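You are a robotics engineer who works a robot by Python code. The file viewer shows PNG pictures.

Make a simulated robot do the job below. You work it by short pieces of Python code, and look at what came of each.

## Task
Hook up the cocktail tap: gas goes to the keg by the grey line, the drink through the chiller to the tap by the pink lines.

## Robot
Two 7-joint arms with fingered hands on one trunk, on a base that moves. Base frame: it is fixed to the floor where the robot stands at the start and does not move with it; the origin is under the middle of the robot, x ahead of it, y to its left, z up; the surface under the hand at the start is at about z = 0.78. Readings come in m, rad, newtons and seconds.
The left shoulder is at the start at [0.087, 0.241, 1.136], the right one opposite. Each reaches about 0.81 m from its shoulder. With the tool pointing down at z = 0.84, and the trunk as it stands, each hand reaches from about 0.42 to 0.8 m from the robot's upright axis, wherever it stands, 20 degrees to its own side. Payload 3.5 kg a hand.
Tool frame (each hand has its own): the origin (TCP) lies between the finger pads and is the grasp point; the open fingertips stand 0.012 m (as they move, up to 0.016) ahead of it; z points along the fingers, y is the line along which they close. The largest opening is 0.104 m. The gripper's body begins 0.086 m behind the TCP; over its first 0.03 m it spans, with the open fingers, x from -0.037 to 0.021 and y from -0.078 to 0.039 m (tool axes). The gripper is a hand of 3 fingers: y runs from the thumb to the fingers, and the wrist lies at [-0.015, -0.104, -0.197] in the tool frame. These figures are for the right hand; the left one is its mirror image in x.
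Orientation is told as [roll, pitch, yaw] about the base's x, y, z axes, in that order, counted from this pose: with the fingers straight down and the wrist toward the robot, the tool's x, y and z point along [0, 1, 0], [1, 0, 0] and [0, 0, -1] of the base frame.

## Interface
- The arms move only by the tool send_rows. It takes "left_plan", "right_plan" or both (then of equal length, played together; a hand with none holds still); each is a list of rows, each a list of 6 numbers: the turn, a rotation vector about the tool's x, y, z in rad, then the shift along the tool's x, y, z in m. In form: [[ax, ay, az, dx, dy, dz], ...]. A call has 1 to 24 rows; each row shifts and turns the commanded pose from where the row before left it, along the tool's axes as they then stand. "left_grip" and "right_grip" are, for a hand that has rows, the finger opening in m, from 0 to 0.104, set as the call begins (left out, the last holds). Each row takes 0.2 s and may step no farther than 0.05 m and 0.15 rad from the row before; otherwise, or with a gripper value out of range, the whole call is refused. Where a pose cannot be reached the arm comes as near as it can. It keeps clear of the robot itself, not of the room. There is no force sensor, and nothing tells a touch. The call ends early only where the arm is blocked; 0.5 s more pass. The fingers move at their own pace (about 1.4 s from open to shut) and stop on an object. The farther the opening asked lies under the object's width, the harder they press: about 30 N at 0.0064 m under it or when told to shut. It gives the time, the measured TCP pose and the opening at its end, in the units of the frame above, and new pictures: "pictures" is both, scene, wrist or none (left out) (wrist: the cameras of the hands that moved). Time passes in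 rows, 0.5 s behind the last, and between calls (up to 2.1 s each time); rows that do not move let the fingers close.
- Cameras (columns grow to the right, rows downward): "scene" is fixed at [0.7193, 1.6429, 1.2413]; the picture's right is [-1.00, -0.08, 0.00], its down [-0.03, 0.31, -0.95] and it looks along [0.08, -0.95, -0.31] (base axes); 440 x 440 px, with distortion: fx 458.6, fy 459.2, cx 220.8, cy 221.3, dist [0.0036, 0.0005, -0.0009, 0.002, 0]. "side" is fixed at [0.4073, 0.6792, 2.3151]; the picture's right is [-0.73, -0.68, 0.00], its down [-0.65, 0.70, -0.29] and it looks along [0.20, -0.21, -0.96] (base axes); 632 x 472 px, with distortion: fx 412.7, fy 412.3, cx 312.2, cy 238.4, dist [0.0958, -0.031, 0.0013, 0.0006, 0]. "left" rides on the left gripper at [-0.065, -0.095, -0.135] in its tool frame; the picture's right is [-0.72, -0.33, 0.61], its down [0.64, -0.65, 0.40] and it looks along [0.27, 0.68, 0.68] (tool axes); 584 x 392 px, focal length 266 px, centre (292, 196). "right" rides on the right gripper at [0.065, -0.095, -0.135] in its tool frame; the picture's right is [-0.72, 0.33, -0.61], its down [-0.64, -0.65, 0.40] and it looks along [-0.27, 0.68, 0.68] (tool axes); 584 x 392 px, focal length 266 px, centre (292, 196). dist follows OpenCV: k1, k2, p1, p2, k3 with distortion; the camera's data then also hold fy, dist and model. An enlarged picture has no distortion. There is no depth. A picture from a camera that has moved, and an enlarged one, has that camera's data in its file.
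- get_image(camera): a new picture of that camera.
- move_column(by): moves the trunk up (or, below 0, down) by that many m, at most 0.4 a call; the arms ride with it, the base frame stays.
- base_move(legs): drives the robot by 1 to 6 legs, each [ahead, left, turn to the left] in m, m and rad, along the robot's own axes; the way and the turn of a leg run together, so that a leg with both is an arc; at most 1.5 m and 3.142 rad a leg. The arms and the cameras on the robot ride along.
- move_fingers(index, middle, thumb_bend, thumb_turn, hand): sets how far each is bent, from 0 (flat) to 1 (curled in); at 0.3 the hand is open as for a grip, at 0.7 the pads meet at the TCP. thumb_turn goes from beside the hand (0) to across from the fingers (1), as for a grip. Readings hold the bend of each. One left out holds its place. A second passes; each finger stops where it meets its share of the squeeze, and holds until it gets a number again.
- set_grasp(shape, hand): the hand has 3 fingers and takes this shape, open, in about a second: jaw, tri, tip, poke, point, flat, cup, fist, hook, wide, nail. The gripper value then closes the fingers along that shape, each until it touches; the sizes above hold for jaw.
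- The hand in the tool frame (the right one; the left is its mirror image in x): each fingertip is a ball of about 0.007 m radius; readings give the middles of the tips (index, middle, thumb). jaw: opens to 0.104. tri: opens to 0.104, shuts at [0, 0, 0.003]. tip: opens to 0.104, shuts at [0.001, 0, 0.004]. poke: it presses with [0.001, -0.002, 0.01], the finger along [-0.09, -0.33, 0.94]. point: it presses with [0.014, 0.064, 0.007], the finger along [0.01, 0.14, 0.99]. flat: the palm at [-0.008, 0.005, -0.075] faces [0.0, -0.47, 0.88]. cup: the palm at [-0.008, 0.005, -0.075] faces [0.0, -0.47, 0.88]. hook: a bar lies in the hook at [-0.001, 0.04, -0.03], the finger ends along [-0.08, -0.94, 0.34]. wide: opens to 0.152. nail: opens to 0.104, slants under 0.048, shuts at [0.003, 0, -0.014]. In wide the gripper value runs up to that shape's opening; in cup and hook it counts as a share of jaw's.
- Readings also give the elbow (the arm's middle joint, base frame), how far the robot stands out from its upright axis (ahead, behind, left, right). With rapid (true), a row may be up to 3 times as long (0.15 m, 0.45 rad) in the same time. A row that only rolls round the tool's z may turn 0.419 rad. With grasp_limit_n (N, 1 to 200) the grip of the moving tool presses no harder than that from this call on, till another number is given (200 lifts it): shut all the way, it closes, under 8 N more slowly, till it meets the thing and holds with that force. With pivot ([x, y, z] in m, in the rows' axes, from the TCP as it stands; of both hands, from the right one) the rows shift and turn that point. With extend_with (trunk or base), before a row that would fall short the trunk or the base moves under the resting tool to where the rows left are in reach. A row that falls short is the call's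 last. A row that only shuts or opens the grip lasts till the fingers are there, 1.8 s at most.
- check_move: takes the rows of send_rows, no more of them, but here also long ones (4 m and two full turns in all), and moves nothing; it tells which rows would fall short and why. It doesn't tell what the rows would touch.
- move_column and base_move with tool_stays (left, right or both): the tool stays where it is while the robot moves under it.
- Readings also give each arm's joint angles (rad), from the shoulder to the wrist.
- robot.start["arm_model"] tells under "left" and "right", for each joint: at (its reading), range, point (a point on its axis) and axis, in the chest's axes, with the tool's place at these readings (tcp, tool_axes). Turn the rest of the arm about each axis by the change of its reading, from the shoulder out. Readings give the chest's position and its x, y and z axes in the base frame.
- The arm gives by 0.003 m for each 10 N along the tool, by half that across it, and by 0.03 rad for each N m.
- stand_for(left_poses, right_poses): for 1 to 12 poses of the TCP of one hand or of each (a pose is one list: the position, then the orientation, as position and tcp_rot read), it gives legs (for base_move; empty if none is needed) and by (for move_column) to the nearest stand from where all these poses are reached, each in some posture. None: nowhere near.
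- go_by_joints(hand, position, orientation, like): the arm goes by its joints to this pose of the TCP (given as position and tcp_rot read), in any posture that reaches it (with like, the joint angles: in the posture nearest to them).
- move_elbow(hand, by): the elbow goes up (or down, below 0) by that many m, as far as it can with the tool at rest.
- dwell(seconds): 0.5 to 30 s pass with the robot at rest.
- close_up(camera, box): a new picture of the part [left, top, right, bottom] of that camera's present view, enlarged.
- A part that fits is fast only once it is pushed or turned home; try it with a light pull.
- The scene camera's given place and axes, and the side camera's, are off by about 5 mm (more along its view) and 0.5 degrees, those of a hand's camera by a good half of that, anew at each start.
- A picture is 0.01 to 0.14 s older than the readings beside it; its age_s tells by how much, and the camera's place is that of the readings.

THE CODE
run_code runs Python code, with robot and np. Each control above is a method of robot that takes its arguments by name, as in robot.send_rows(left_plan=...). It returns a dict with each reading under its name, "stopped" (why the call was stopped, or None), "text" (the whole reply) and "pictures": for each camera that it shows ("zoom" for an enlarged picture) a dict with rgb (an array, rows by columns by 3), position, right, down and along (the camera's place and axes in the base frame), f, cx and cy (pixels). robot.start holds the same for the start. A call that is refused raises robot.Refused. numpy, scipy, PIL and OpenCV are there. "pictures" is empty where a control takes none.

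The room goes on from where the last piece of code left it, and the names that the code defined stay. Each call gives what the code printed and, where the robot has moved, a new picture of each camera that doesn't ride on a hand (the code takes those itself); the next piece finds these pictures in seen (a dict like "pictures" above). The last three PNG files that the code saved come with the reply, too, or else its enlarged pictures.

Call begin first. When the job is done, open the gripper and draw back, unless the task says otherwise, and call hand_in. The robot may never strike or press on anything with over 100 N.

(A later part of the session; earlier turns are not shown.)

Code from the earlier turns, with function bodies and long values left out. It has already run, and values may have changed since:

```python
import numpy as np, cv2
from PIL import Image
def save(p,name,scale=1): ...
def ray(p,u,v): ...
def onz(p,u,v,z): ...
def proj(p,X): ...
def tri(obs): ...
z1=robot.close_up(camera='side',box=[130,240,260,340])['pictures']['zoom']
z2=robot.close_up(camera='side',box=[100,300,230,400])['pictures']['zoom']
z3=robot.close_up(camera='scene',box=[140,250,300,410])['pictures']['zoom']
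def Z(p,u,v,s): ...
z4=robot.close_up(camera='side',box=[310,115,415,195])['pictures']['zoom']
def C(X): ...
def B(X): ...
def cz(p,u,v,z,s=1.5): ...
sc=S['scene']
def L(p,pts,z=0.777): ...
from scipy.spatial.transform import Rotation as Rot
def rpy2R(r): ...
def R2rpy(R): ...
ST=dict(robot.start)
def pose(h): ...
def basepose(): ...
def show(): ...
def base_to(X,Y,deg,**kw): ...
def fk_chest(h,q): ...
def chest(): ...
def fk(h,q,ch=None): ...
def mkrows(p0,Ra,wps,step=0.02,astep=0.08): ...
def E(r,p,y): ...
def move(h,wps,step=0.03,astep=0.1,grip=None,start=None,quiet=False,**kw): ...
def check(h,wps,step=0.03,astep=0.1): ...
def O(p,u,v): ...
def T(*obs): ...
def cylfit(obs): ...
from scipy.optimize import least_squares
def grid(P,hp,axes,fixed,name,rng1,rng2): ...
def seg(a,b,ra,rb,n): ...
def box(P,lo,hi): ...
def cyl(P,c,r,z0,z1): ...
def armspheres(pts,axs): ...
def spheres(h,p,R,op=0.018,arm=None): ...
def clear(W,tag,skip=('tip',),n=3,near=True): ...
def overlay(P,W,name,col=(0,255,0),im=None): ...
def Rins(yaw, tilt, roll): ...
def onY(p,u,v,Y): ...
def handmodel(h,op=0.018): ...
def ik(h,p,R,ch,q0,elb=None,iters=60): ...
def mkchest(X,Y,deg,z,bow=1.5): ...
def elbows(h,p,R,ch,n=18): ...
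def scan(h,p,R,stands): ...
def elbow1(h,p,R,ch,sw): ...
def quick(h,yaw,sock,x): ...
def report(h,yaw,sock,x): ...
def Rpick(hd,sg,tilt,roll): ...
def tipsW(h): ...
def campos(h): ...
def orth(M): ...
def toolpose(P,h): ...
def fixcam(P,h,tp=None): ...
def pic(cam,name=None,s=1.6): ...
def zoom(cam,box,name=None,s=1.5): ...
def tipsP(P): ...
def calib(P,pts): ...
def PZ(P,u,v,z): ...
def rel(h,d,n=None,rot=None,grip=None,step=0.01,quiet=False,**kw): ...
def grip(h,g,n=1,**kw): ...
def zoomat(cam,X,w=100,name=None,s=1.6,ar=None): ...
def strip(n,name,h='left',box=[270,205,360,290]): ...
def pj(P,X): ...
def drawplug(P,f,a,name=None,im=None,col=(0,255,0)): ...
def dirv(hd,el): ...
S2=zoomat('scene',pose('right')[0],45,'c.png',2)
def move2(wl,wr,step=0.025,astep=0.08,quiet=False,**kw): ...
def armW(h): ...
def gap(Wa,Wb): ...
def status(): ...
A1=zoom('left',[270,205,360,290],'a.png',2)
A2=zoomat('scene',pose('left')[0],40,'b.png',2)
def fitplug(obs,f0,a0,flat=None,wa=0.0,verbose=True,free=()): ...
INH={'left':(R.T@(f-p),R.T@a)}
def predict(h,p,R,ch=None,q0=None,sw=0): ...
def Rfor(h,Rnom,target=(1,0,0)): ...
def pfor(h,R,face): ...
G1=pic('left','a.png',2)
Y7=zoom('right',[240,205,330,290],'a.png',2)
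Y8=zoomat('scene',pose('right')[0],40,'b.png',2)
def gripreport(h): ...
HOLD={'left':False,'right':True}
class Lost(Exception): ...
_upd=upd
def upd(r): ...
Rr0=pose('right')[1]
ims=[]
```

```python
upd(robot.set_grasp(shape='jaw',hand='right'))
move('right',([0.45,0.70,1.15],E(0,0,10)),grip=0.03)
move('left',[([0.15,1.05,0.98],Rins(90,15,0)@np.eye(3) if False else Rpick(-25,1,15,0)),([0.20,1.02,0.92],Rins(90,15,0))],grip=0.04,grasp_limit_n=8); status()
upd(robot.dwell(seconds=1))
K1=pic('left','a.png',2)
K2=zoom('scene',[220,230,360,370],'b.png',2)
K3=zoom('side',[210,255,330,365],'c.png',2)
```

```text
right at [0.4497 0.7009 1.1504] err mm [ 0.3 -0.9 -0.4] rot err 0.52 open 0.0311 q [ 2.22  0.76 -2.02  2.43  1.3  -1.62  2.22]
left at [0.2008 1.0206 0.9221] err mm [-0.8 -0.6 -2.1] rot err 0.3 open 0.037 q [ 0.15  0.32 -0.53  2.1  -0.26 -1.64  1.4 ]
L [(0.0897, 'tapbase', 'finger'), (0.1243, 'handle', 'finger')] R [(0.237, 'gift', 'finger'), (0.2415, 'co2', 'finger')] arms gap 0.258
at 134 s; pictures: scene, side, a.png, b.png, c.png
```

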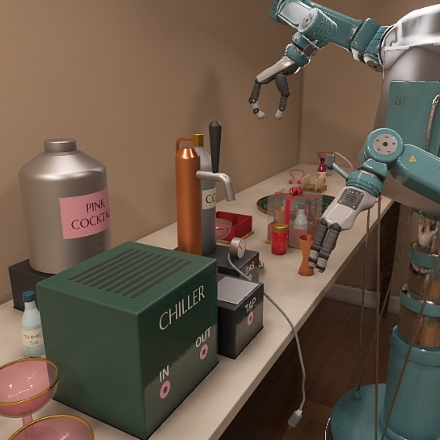

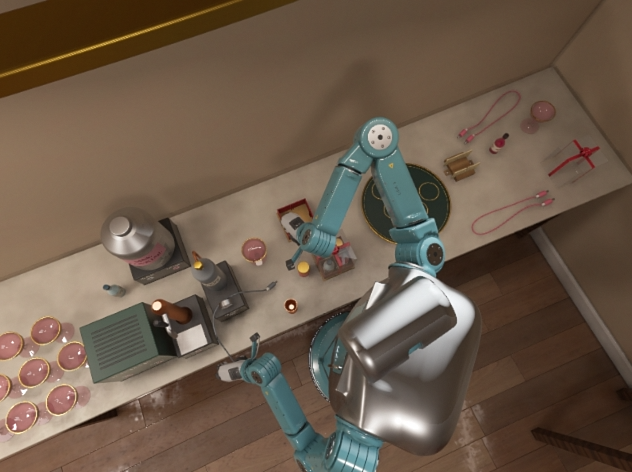

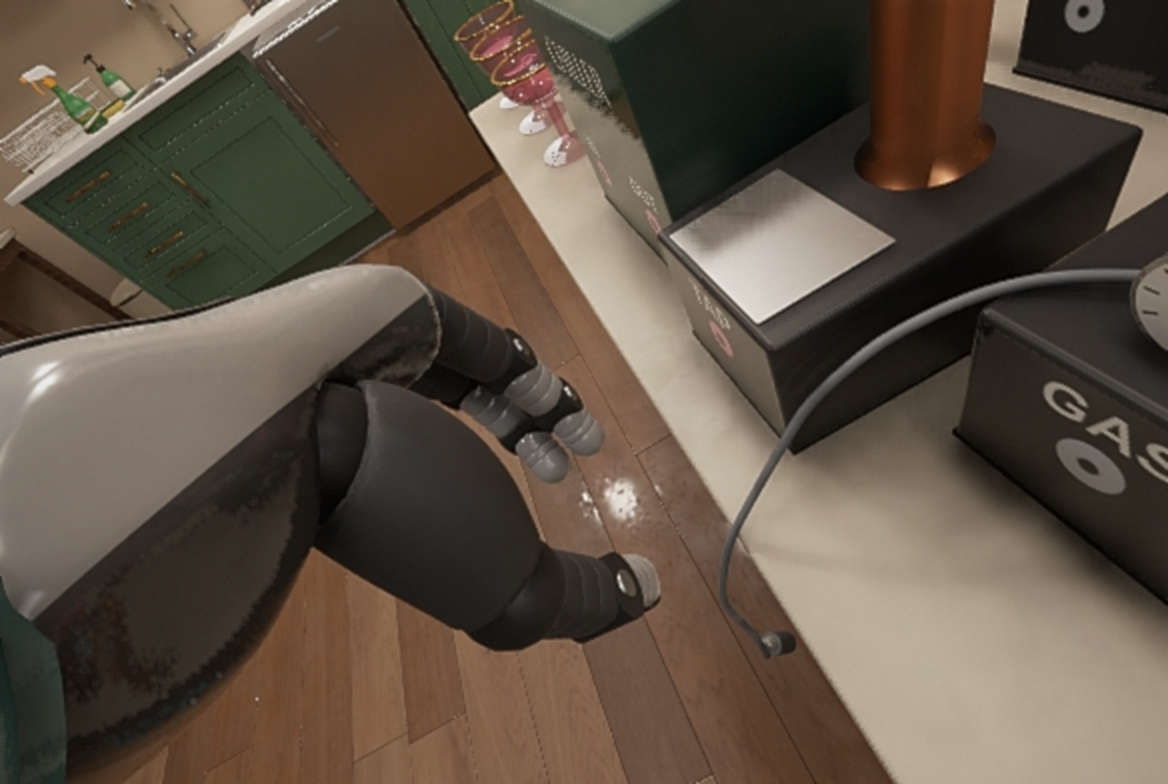

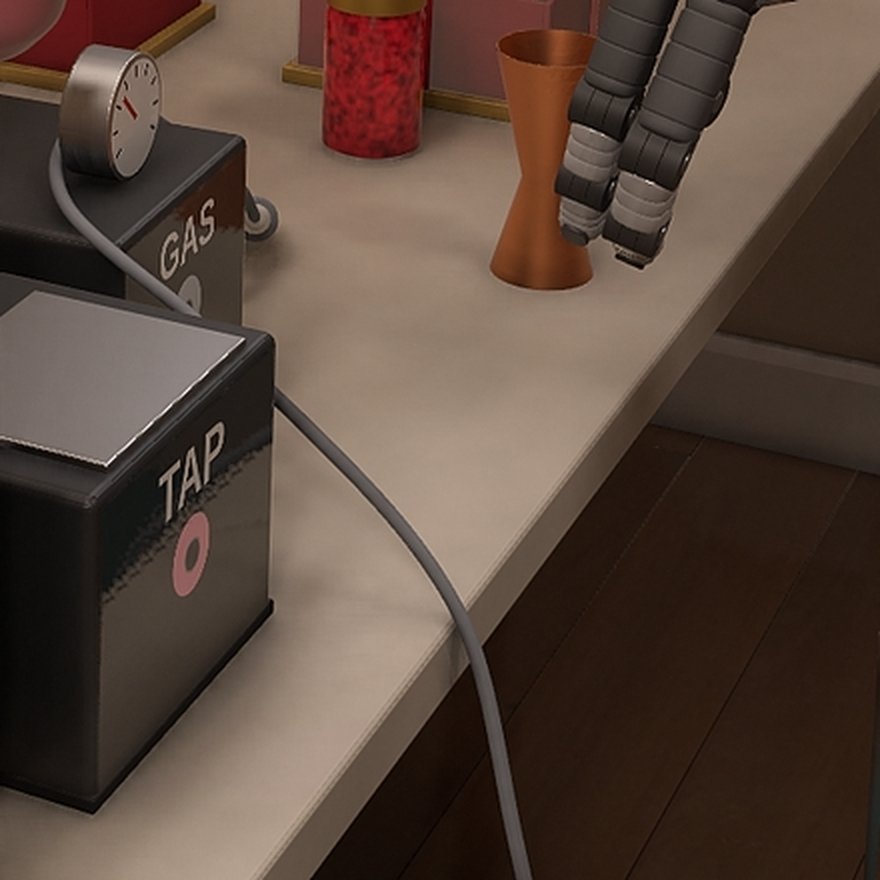

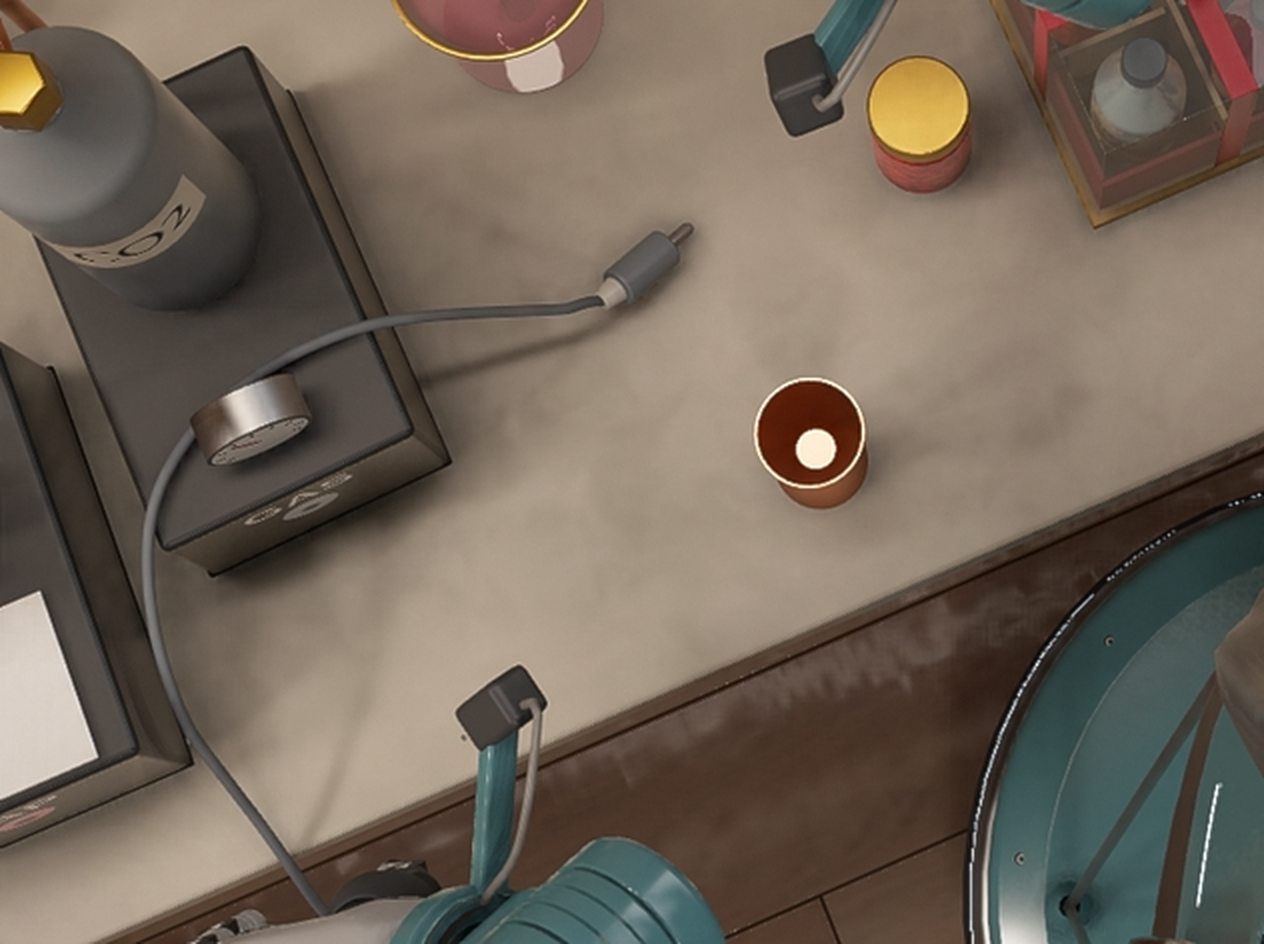

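```python
tapc=PZ(K1,792,455,0.78); gasc=PZ(K1,953,432,0.78); print(tapc,gasc)
G1c=[PZ(G1,657,463,0.78),PZ(G1,788,448,0.78),PZ(G1,947,646,0.78)]; print(G1c)
tapc=(tapc+G1c[0])/2; gasc=(gasc+G1c[1])/2; gasr=G1c[2]
def withcorr(P,x):
    Q=dict(P); Rm=Rot.from_rotvec(x[3:]).as_matrix()
    for k in('position','right','down','along'): Q.setdefault(k+'0',P[k])
    Q['position']=Q['position0']+x[:3]
    for k in('right','down','along'): Q[k]=Rm@Q[k+'0']
    return Q
def calfix(data):
    def res(x):
        o=[]
        for P,u,v,X in data:
            oo,d=ray(*O(withcorr(P,x),u,v)); o+=list(np.cross(B(X)-oo,d)/0.0012)
        return np.r_[o,x[:3]/0.006,x[3:]/0.009]
    s=least_squares(res,np.zeros(6),x_scale=0.005); print(s.x,np.round(np.linalg.norm(s.fun[:-6].reshape(-1,3),axis=1)*1.2,1)); return s.x
FIX={}
FIX['side']=calfix([(z1,115,318,[0.5997,1.2556,0.78]),(z1,441,187,[0.6017,1.0755,0.78]),(z1,158,269,[0.5984,1.2142,0.8295]),(z1,337,196,[0.6007,1.1172,0.8285]),(z4,792,296,[0.7358,0.138,0.789]),(z4,760,229,[0.7735,0.1358,0.789]),(K3,192,765,tapc),(K3,212,577,gasc),(K3,452,463,gasr),(z1,206,461,[0.4138,1.1327,1.1265]),(z2,311,17,[0.4847,1.2171,0.969])])
pA,RA=A1['tp']; pY,RY=Y7['tp']
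FIX['scene']=calfix([(K2,273,612,tapc),(A2,406,548,pA+RA@(INH['left'][0]-0.039*INH['left'][1])),(Y8,524,606,pY+RY@(INH['right'][0]-0.039*INH['right'][1])),(sc,187,147.5,[0.4138,1.1327,1.1265]),(sc,28,293,[0.6073,1.3406,0.8926]),(S2,422,548,[0.7565,0.192,0.8235])])
_pic,_zoom=pic,zoom
def pic(cam,name=None,s=1.6):
    P=_pic(cam,name,s); return withcorr(P,FIX[cam]) if cam in FIX else P
def zoom(cam,box,name=None,s=1.5):
    P=_zoom(cam,box,name,s); return withcorr(P,FIX[cam]) if cam in FIX else P
for n in('z1','z2','z4','z5','z6','K3','Q7','sd'): globals()[n]=withcorr(globals()[n],FIX['side'])
for n in('z3','K2','Q6','sc'): globals()[n]=withcorr(globals()[n],FIX['scene'])
print('IN',T((z2,228,528),(z3,138,767)),'OUT',T((z2,435,438),(z3,351,559)),'TAP',T((z2,705,366),(z3,607,374)),'GAS',T((z1,735,524),(K1,1090,466),(K3,310,506)))
def curve3(Pa,ptsa,Pb,ptsb):
    ptsb=np.array(ptsb,float); t=np.linspace(0,len(ptsb)-1,200); dense=np.c_[np.interp(t,range(len(ptsb)),ptsb[:,0]),np.interp(t,range(len(ptsb)),ptsb[:,1])]
    out=[]
    for u,v in ptsa:
        c=[tri([O(Pa,u,v),O(Pb,*q)]) for q in dense]; X,e=min(c,key=lambda z:z[1][0]); out.append(np.r_[C(X),e[0]])
    return np.array(out)
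print(curve3(K2,[(130,268),(280,400),(350,470),(400,527),(440,580),(470,635),(490,710)],K3,[(190,435),(160,480),(148,540),(150,610),(168,690),(200,752),(250,815),(290,865),(325,912)]))
```

```text
[0.289  1.0726 0.78  ] [0.3612 1.0397 0.78  ]
[array([0.2896, 1.0706, 0.78  ]), array([0.3593, 1.0387, 0.78  ]), array([0.3664, 0.9273, 0.78  ])]
[-0.0023 -0.0007 -0.0038  0.0034 -0.0044  0.0009] [0.2 1.7 1.3 0.4 1.1 0.6 1.3 0.8 2.7 0.8 1.9]
[-0.0019  0.0028  0.0002 -0.007  -0.0043  0.0028] [0.5 0.2 1.  0.8 0.9 0.1]
IN (array([0.307 , 1.3658, 0.8291]), array([0.1, 0.1])) OUT (array([0.3076, 1.2621, 0.8297]), array([0.5, 0.5])) TAP (array([0.2889, 1.1317, 0.8299]), array([0.3, 0.3])) GAS (array([0.3611, 0.9834, 0.8346]), array([0.6, 1. , 0.7]))
[[0.3509 1.0479 0.8723 0.    ]
 [0.2945 1.0574 0.8441 0.    ]
 [0.272  1.0544 0.8246 0.0001]
 [0.2565 1.0516 0.808  0.0002]
 [0.2434 1.0493 0.7922 0.0001]
 [0.2332 1.0483 0.7756 0.0002]
 [0.2256 1.0494 0.7524 0.0001]]
at 134 s; pictures: none, as the robot has not moved
```

```python
Rk=Rins(90,38,0); pk=np.array([0.263,1.052,0.803])
W,tag=spheres('left',pk,Rk,op=0.03); print(clear(W,tag,skip=(),n=3))
check('left',[(pk-Rk[:,2]*0.05,Rk),(pk,Rk)])
move('left',[(pk-Rk[:,2]*0.05,Rk),(pk,Rk)],grip=0.03,step=0.012); status()
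K4=pic('left','a.png',2)
K5=zoom('scene',[240,270,330,360],'b.png',2)
```

```text
[(0.0053, 'counter', 'tip'), (0.0096, 'tapbase', 'tip'), (0.0862, 'gasbase', 'tip')]
every row is in reach
left fingertips at the last pose, as now bent (base frame): [[0.69, 0.872, 0.802], [0.677, 0.877, 0.792], [0.662, 0.824, 0.799]]
left at [0.2634 1.0495 0.8021] err mm [-0.4  2.5  0.9] rot err 0.25 open 0.0313 q [ 0.08  0.23 -0.44  1.53 -0.4  -0.74  1.75]
L [(0.0073, 'counter', 'finger'), (0.0111, 'tapbase', 'finger')] R [(0.2368, 'gift', 'finger'), (0.2414, 'co2', 'finger')] arms gap 0.349
at 137 s; pictures: scene, side, a.png, b.png
```

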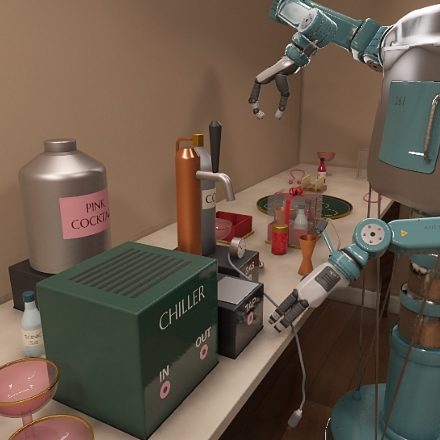

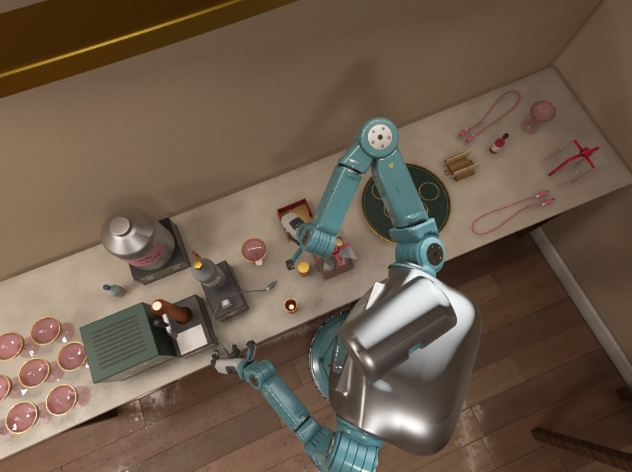

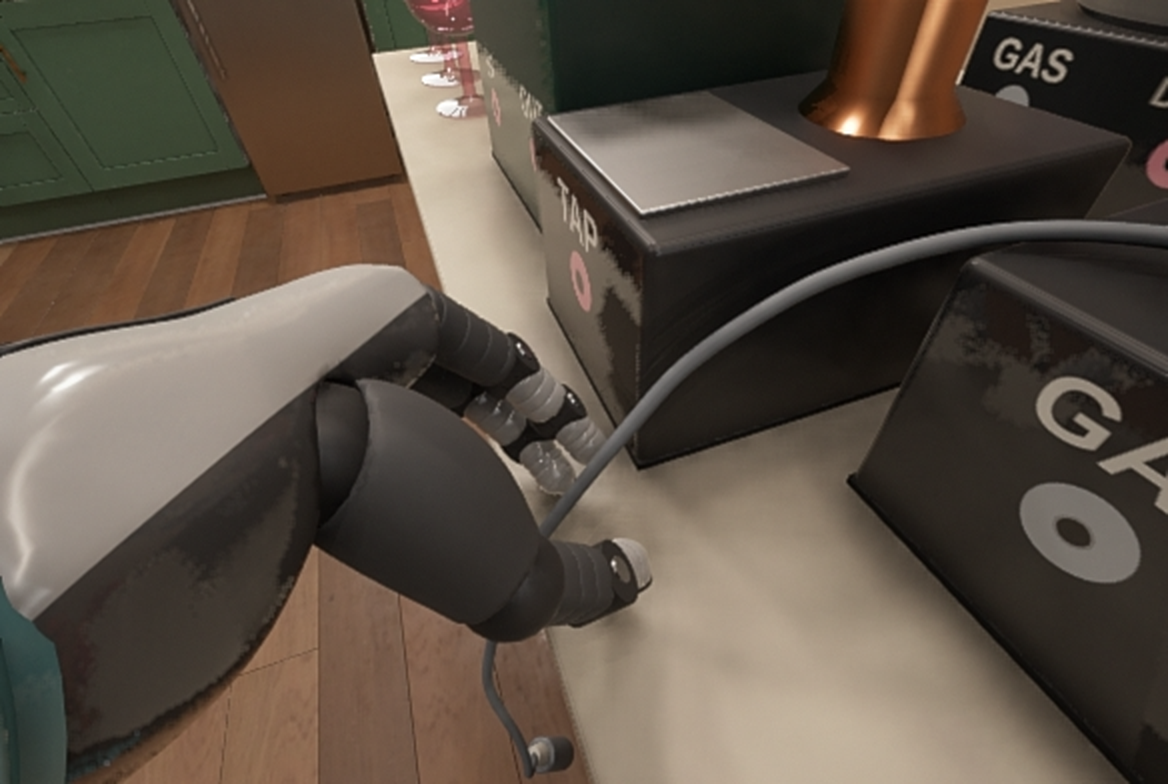

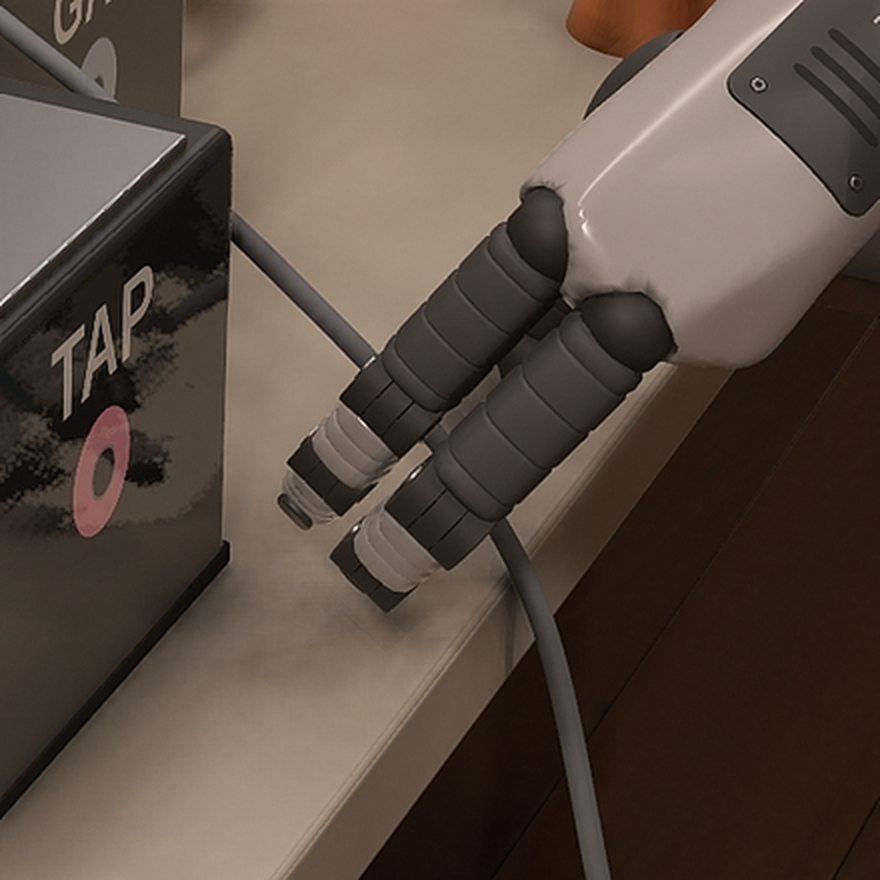

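```python
grip('left',0.0,grasp_limit_n=8); upd(robot.dwell(seconds=0.5))
K6=zoom('left',[230,180,390,320],'a.png',1.5)
move('left',[([0.245,1.045,0.84],Rins(90,33,0)),([0.235,1.03,0.90],Rins(90,25,0))],step=0.008); status()
K7=pic('left','b.png',1.6)
K8=zoom('scene',[190,190,430,430],'c.png',2)
```

```text
left open 0.0001 tips [[-0.0058, 0.0016, 0.0038], [0.0107, -0.0006, 0.0046], [0.0003, -0.0083, 0.0041]] bend [0.7, 0.71, 0.7, 1.0]
left at [0.2339 1.0312 0.9005] err mm [ 1.1 -1.2 -0.5] rot err 0.5 open 0.0001 q [ 0.11  0.3  -0.49  1.98 -0.26 -1.35  1.5 ]
L [(0.0498, 'tapbase', 'finger'), (0.109, 'counter', 'finger')] R [(0.237, 'gift', 'finger'), (0.2414, 'co2', 'finger')] arms gap 0.277
at 143 s; pictures: scene, side, a.png, b.png, c.png
```

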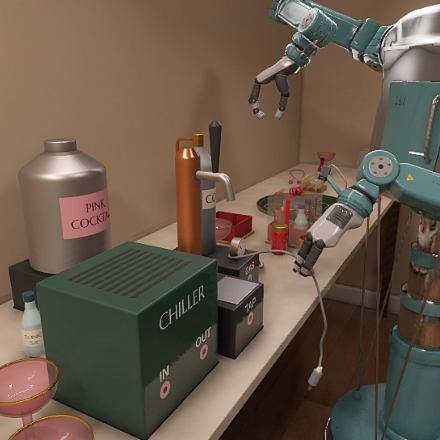

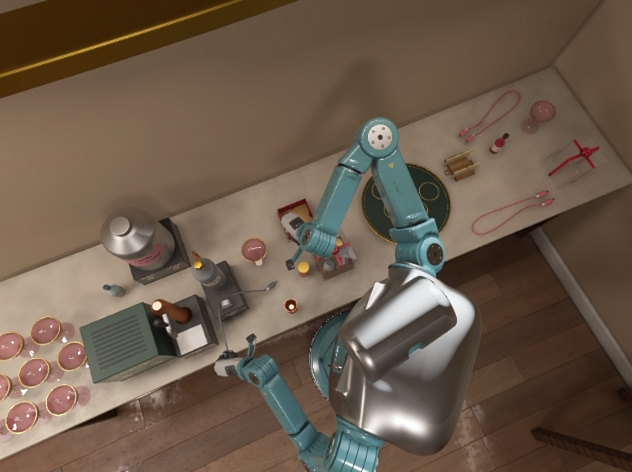

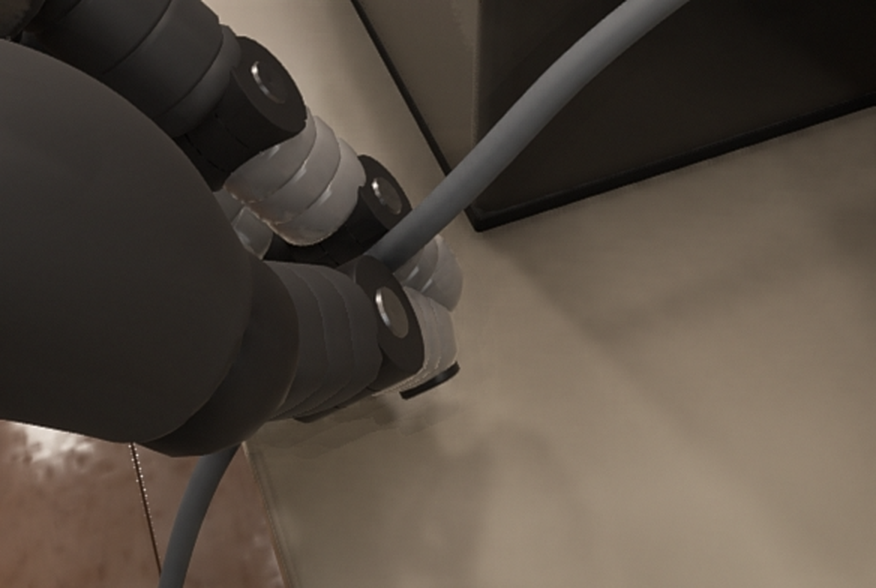

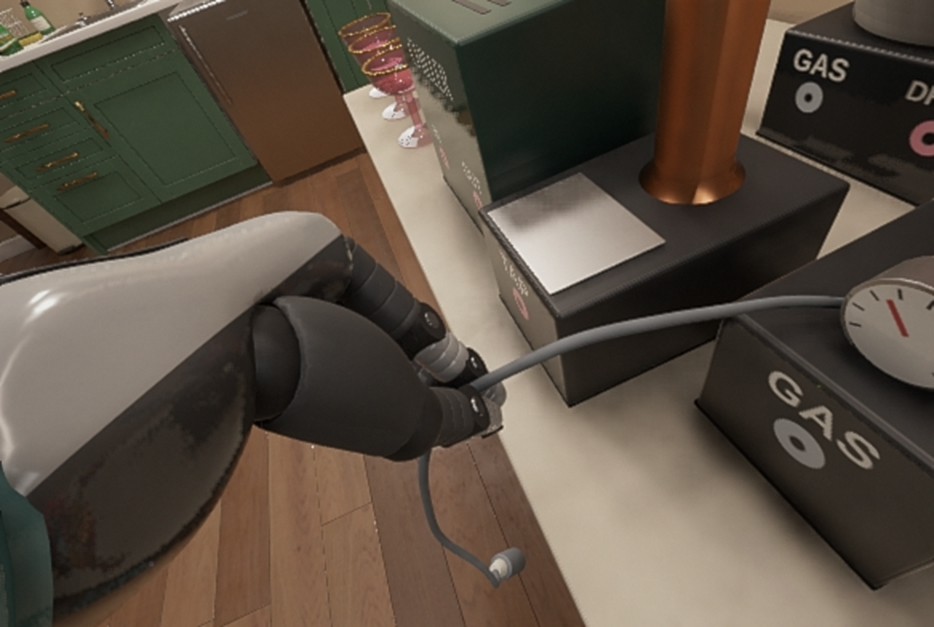

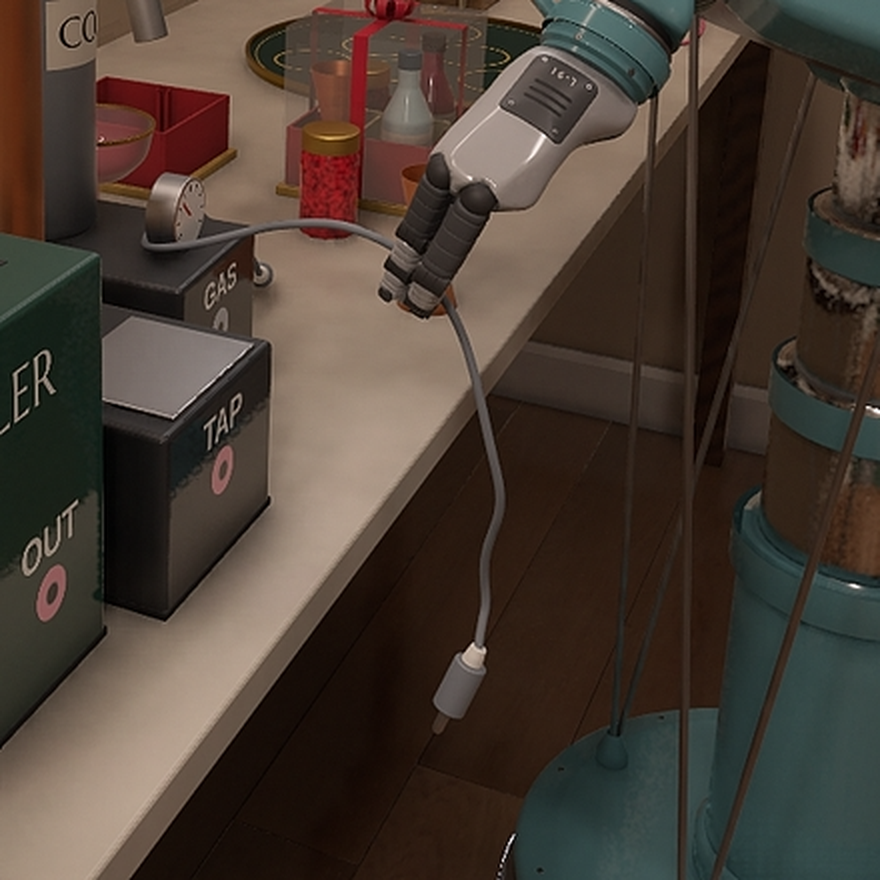

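```python
r=upd(robot.move_column(by=0.07))
move('left',[([0.24,1.015,1.02],Rins(90,22,0)),([0.245,1.0,1.065],Rins(90,20,0))],step=0.008); status()
upd(robot.dwell(seconds=2))
K7=pic('left','a.png',1.6)
K8=zoom('scene',[170,130,410,370],'b.png',2)
```

```text
left at [0.2451 0.9998 1.065 ] err mm [-0.1  0.2  0. ] rot err 0.31 open 0.0001 q [ 0.3   0.19 -0.55  2.14 -0.28 -1.81  1.35]
L [(0.0988, 'handle', 'finger'), (0.1286, 'handle2', 'finger')] R [(0.2459, 'wall', 'elbow'), (0.268, 'co2', 'finger')] arms gap 0.183
at 152 s; pictures: scene, side, a.png, b.png
```

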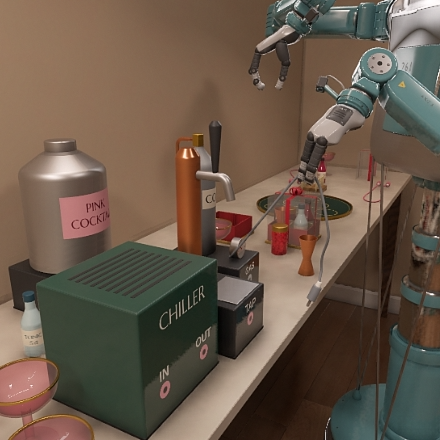

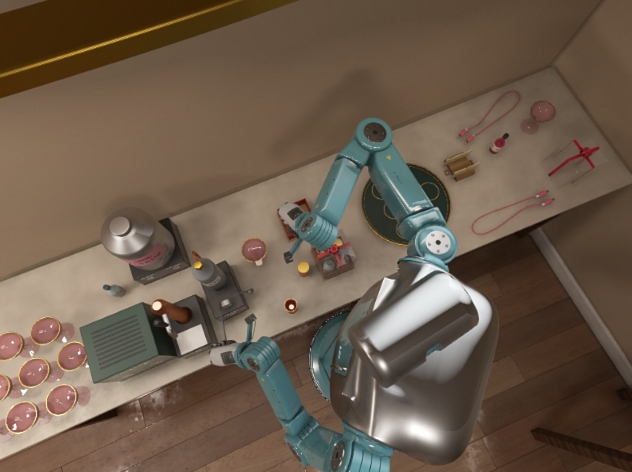

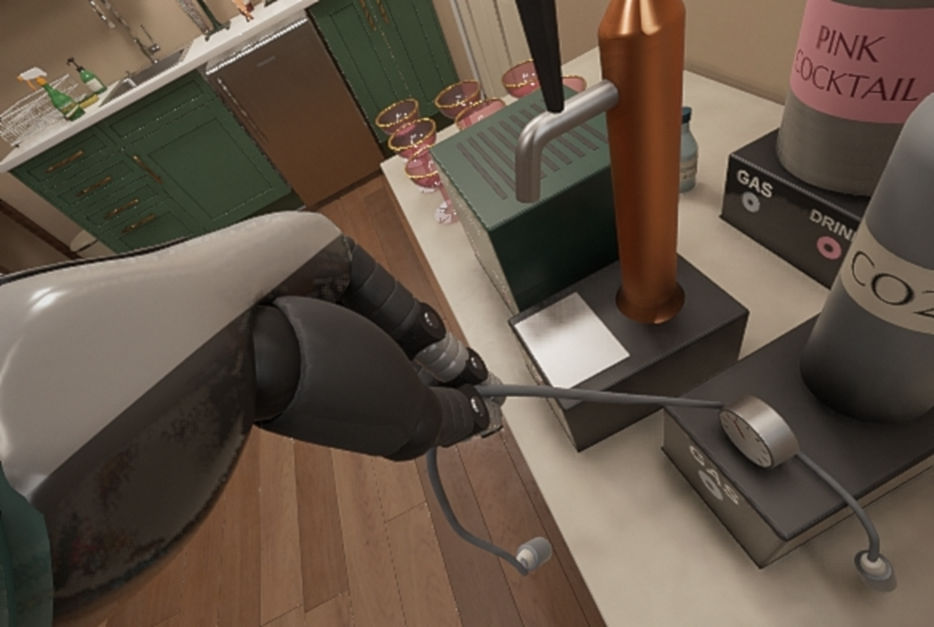

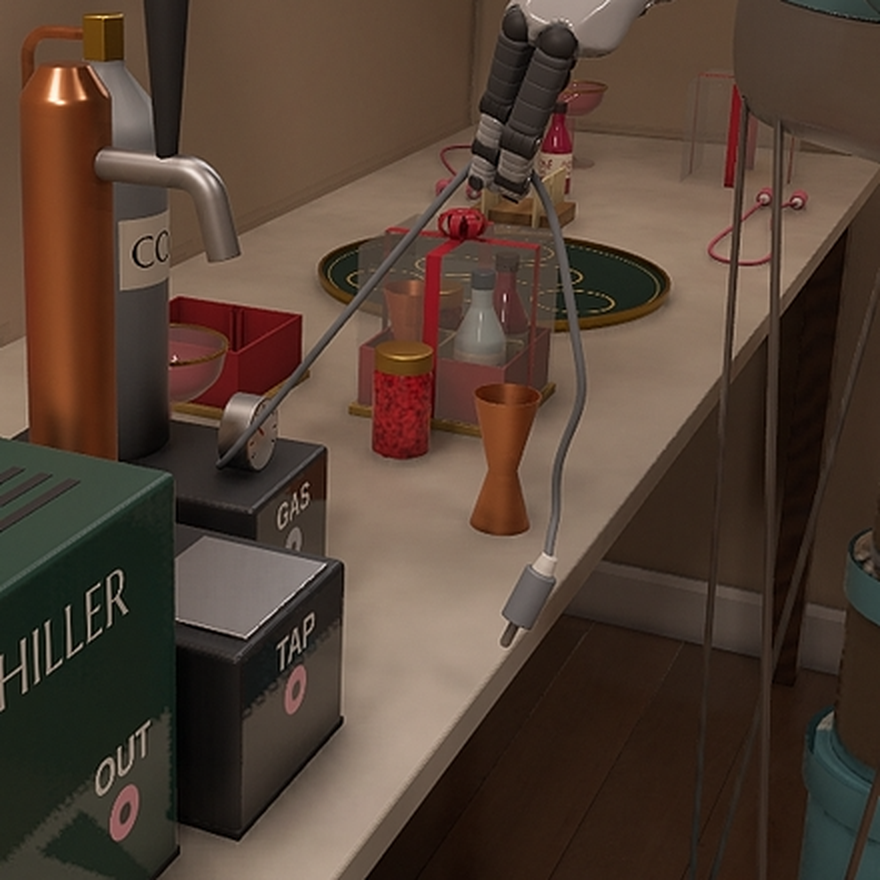

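```python
print('N tip',T((K7,545,547),(K8,506,645)),'N rear',T((K7,524,566),(K8,549,557)))
move('left',[([0.25,0.995,1.075],Rins(90,20,0)),([0.325,0.965,1.075],Rins(90,20,0))],step=0.005)
upd(robot.dwell(seconds=2))
K7=pic('left','a.png',1.6)
K8=zoom('scene',[170,130,410,370],'b.png',2); status()
```

```text
N tip (array([0.2232, 1.0017, 0.81  ]), array([2., 2.])) N rear (array([0.208 , 0.9852, 0.8585]), array([1.7, 1.7]))
left at [0.3239 0.964  1.0761] err mm [ 1.1  1.  -1.1] rot err 0.4 open 0.0001 q [ 0.45 -0.02 -0.67  1.89 -0.38 -1.83  1.42]
L [(0.1101, 'handle', 'finger'), (0.1116, 'co2', 'finger')] R [(0.2463, 'wall', 'elbow'), (0.2696, 'co2', 'finger')] arms gap 0.12
at 159 s; pictures: scene, side, a.png, b.png
```

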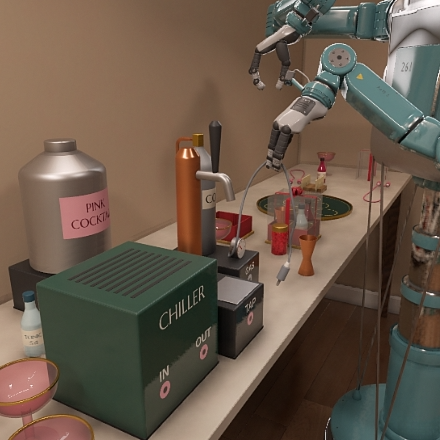

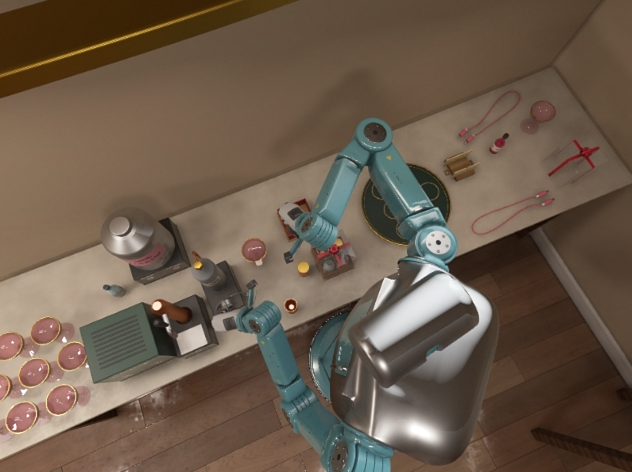

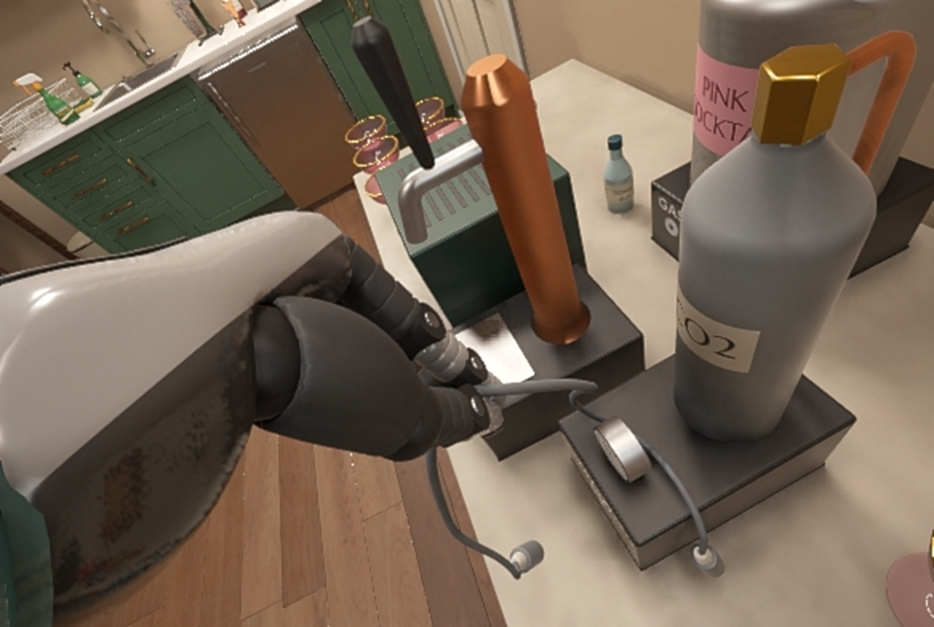

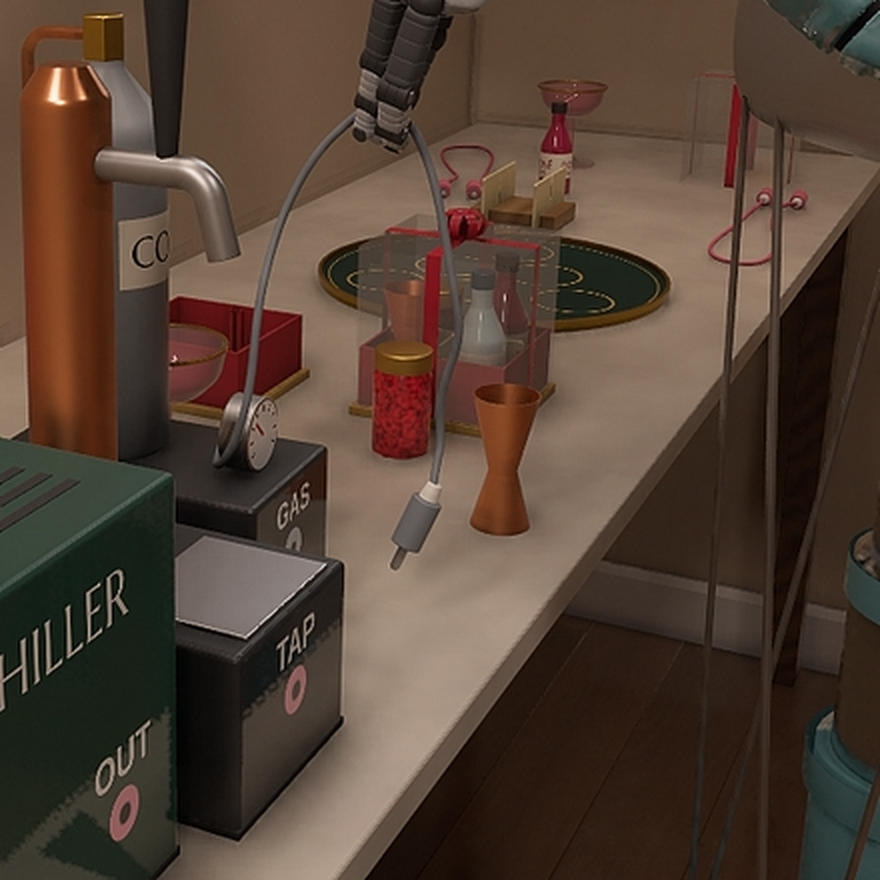

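```python
R20=Rins(90,20,0)
move('left',[([0.345,0.96,1.07],R20),([0.345,0.96,1.03],R20),([0.325,0.965,0.985],R20),([0.315,0.975,0.95],R20)],step=0.004)
upd(robot.dwell(seconds=1))
K7=pic('left','a.png',1.6)
K8=zoom('scene',[190,170,370,350],'b.png',2); status()
```

```text
left at [0.3149 0.9753 0.95  ] err mm [ 0.1 -0.3  0. ] rot err 0.24 open 0.0001 q [ 0.34  0.1  -0.74  1.65 -0.36 -1.47  1.63]
L [(0.06, 'gauge', 'finger'), (0.0791, 'gasbase', 'finger')] R [(0.247, 'wall', 'elbow'), (0.2697, 'co2', 'finger')] arms gap 0.207
at 171 s; pictures: scene, side, a.png, b.png
```

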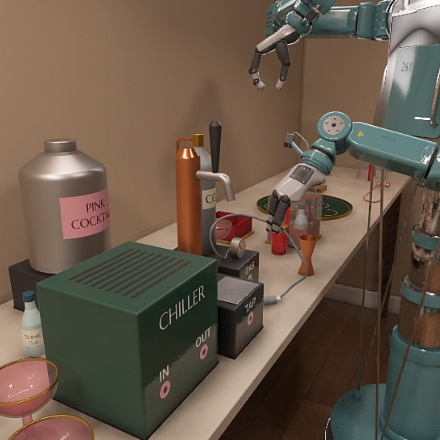

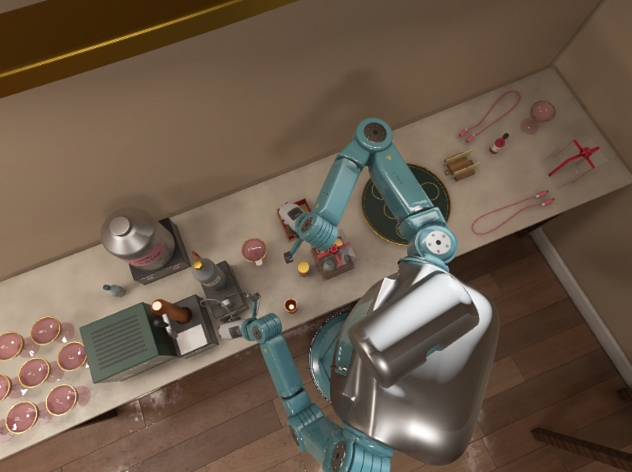

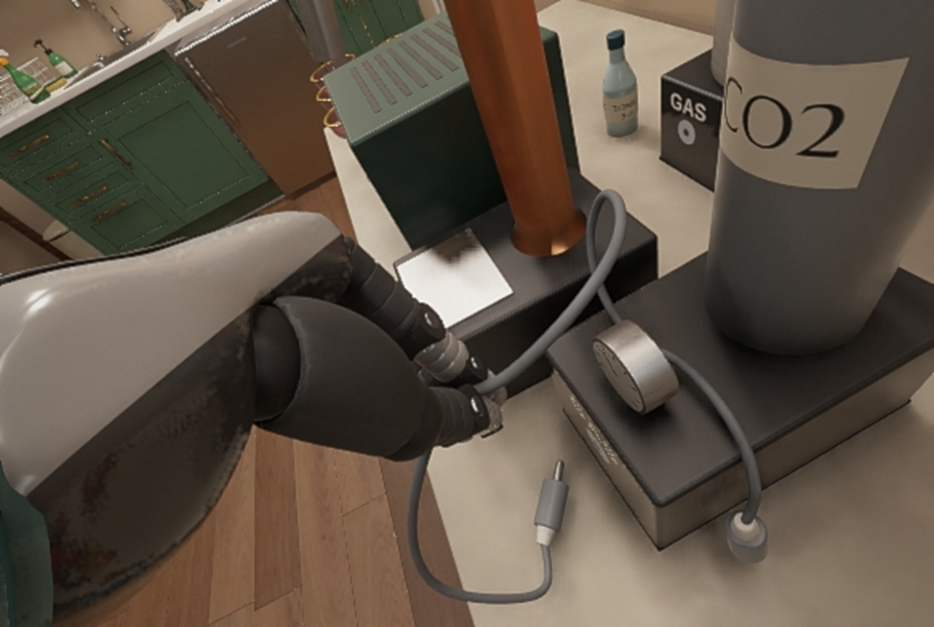

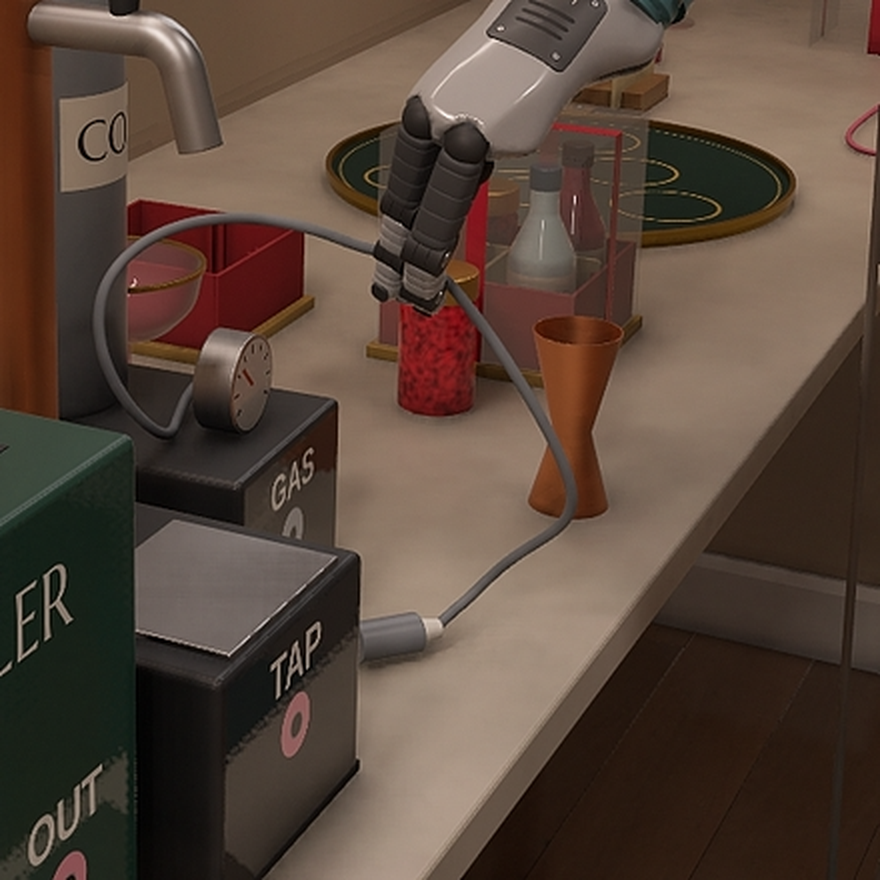

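```python
print('N tip',PZ(K7,559,462,0.789),'rear',PZ(K7,544,540,0.789))
move('left',[([0.275,1.03,0.95],R20),([0.25,1.08,0.935],R20)],step=0.005)
upd(robot.dwell(seconds=1))
K7=pic('left','a.png',1.6)
K8=zoom('scene',[190,170,370,350],'b.png',2); status()
K9=zoom('side',[190,265,310,375],'c.png',1.6)
```

```text
N tip [0.335  0.9997 0.789 ] rear [0.3022 0.959  0.789 ]
left at [0.2524 1.0803 0.9352] err mm [-2.4 -0.3 -0.2] rot err 0.24 open 0.0001 q [ 0.33  0.36 -0.62  1.65 -0.14 -1.28  1.57]
L [(0.0598, 'tapbase', 'finger'), (0.0603, 'handle', 'finger')] R [(0.247, 'wall', 'elbow'), (0.2697, 'co2', 'finger')] arms gap 0.317
at 178 s; pictures: scene, side, a.png, b.png, c.png
```

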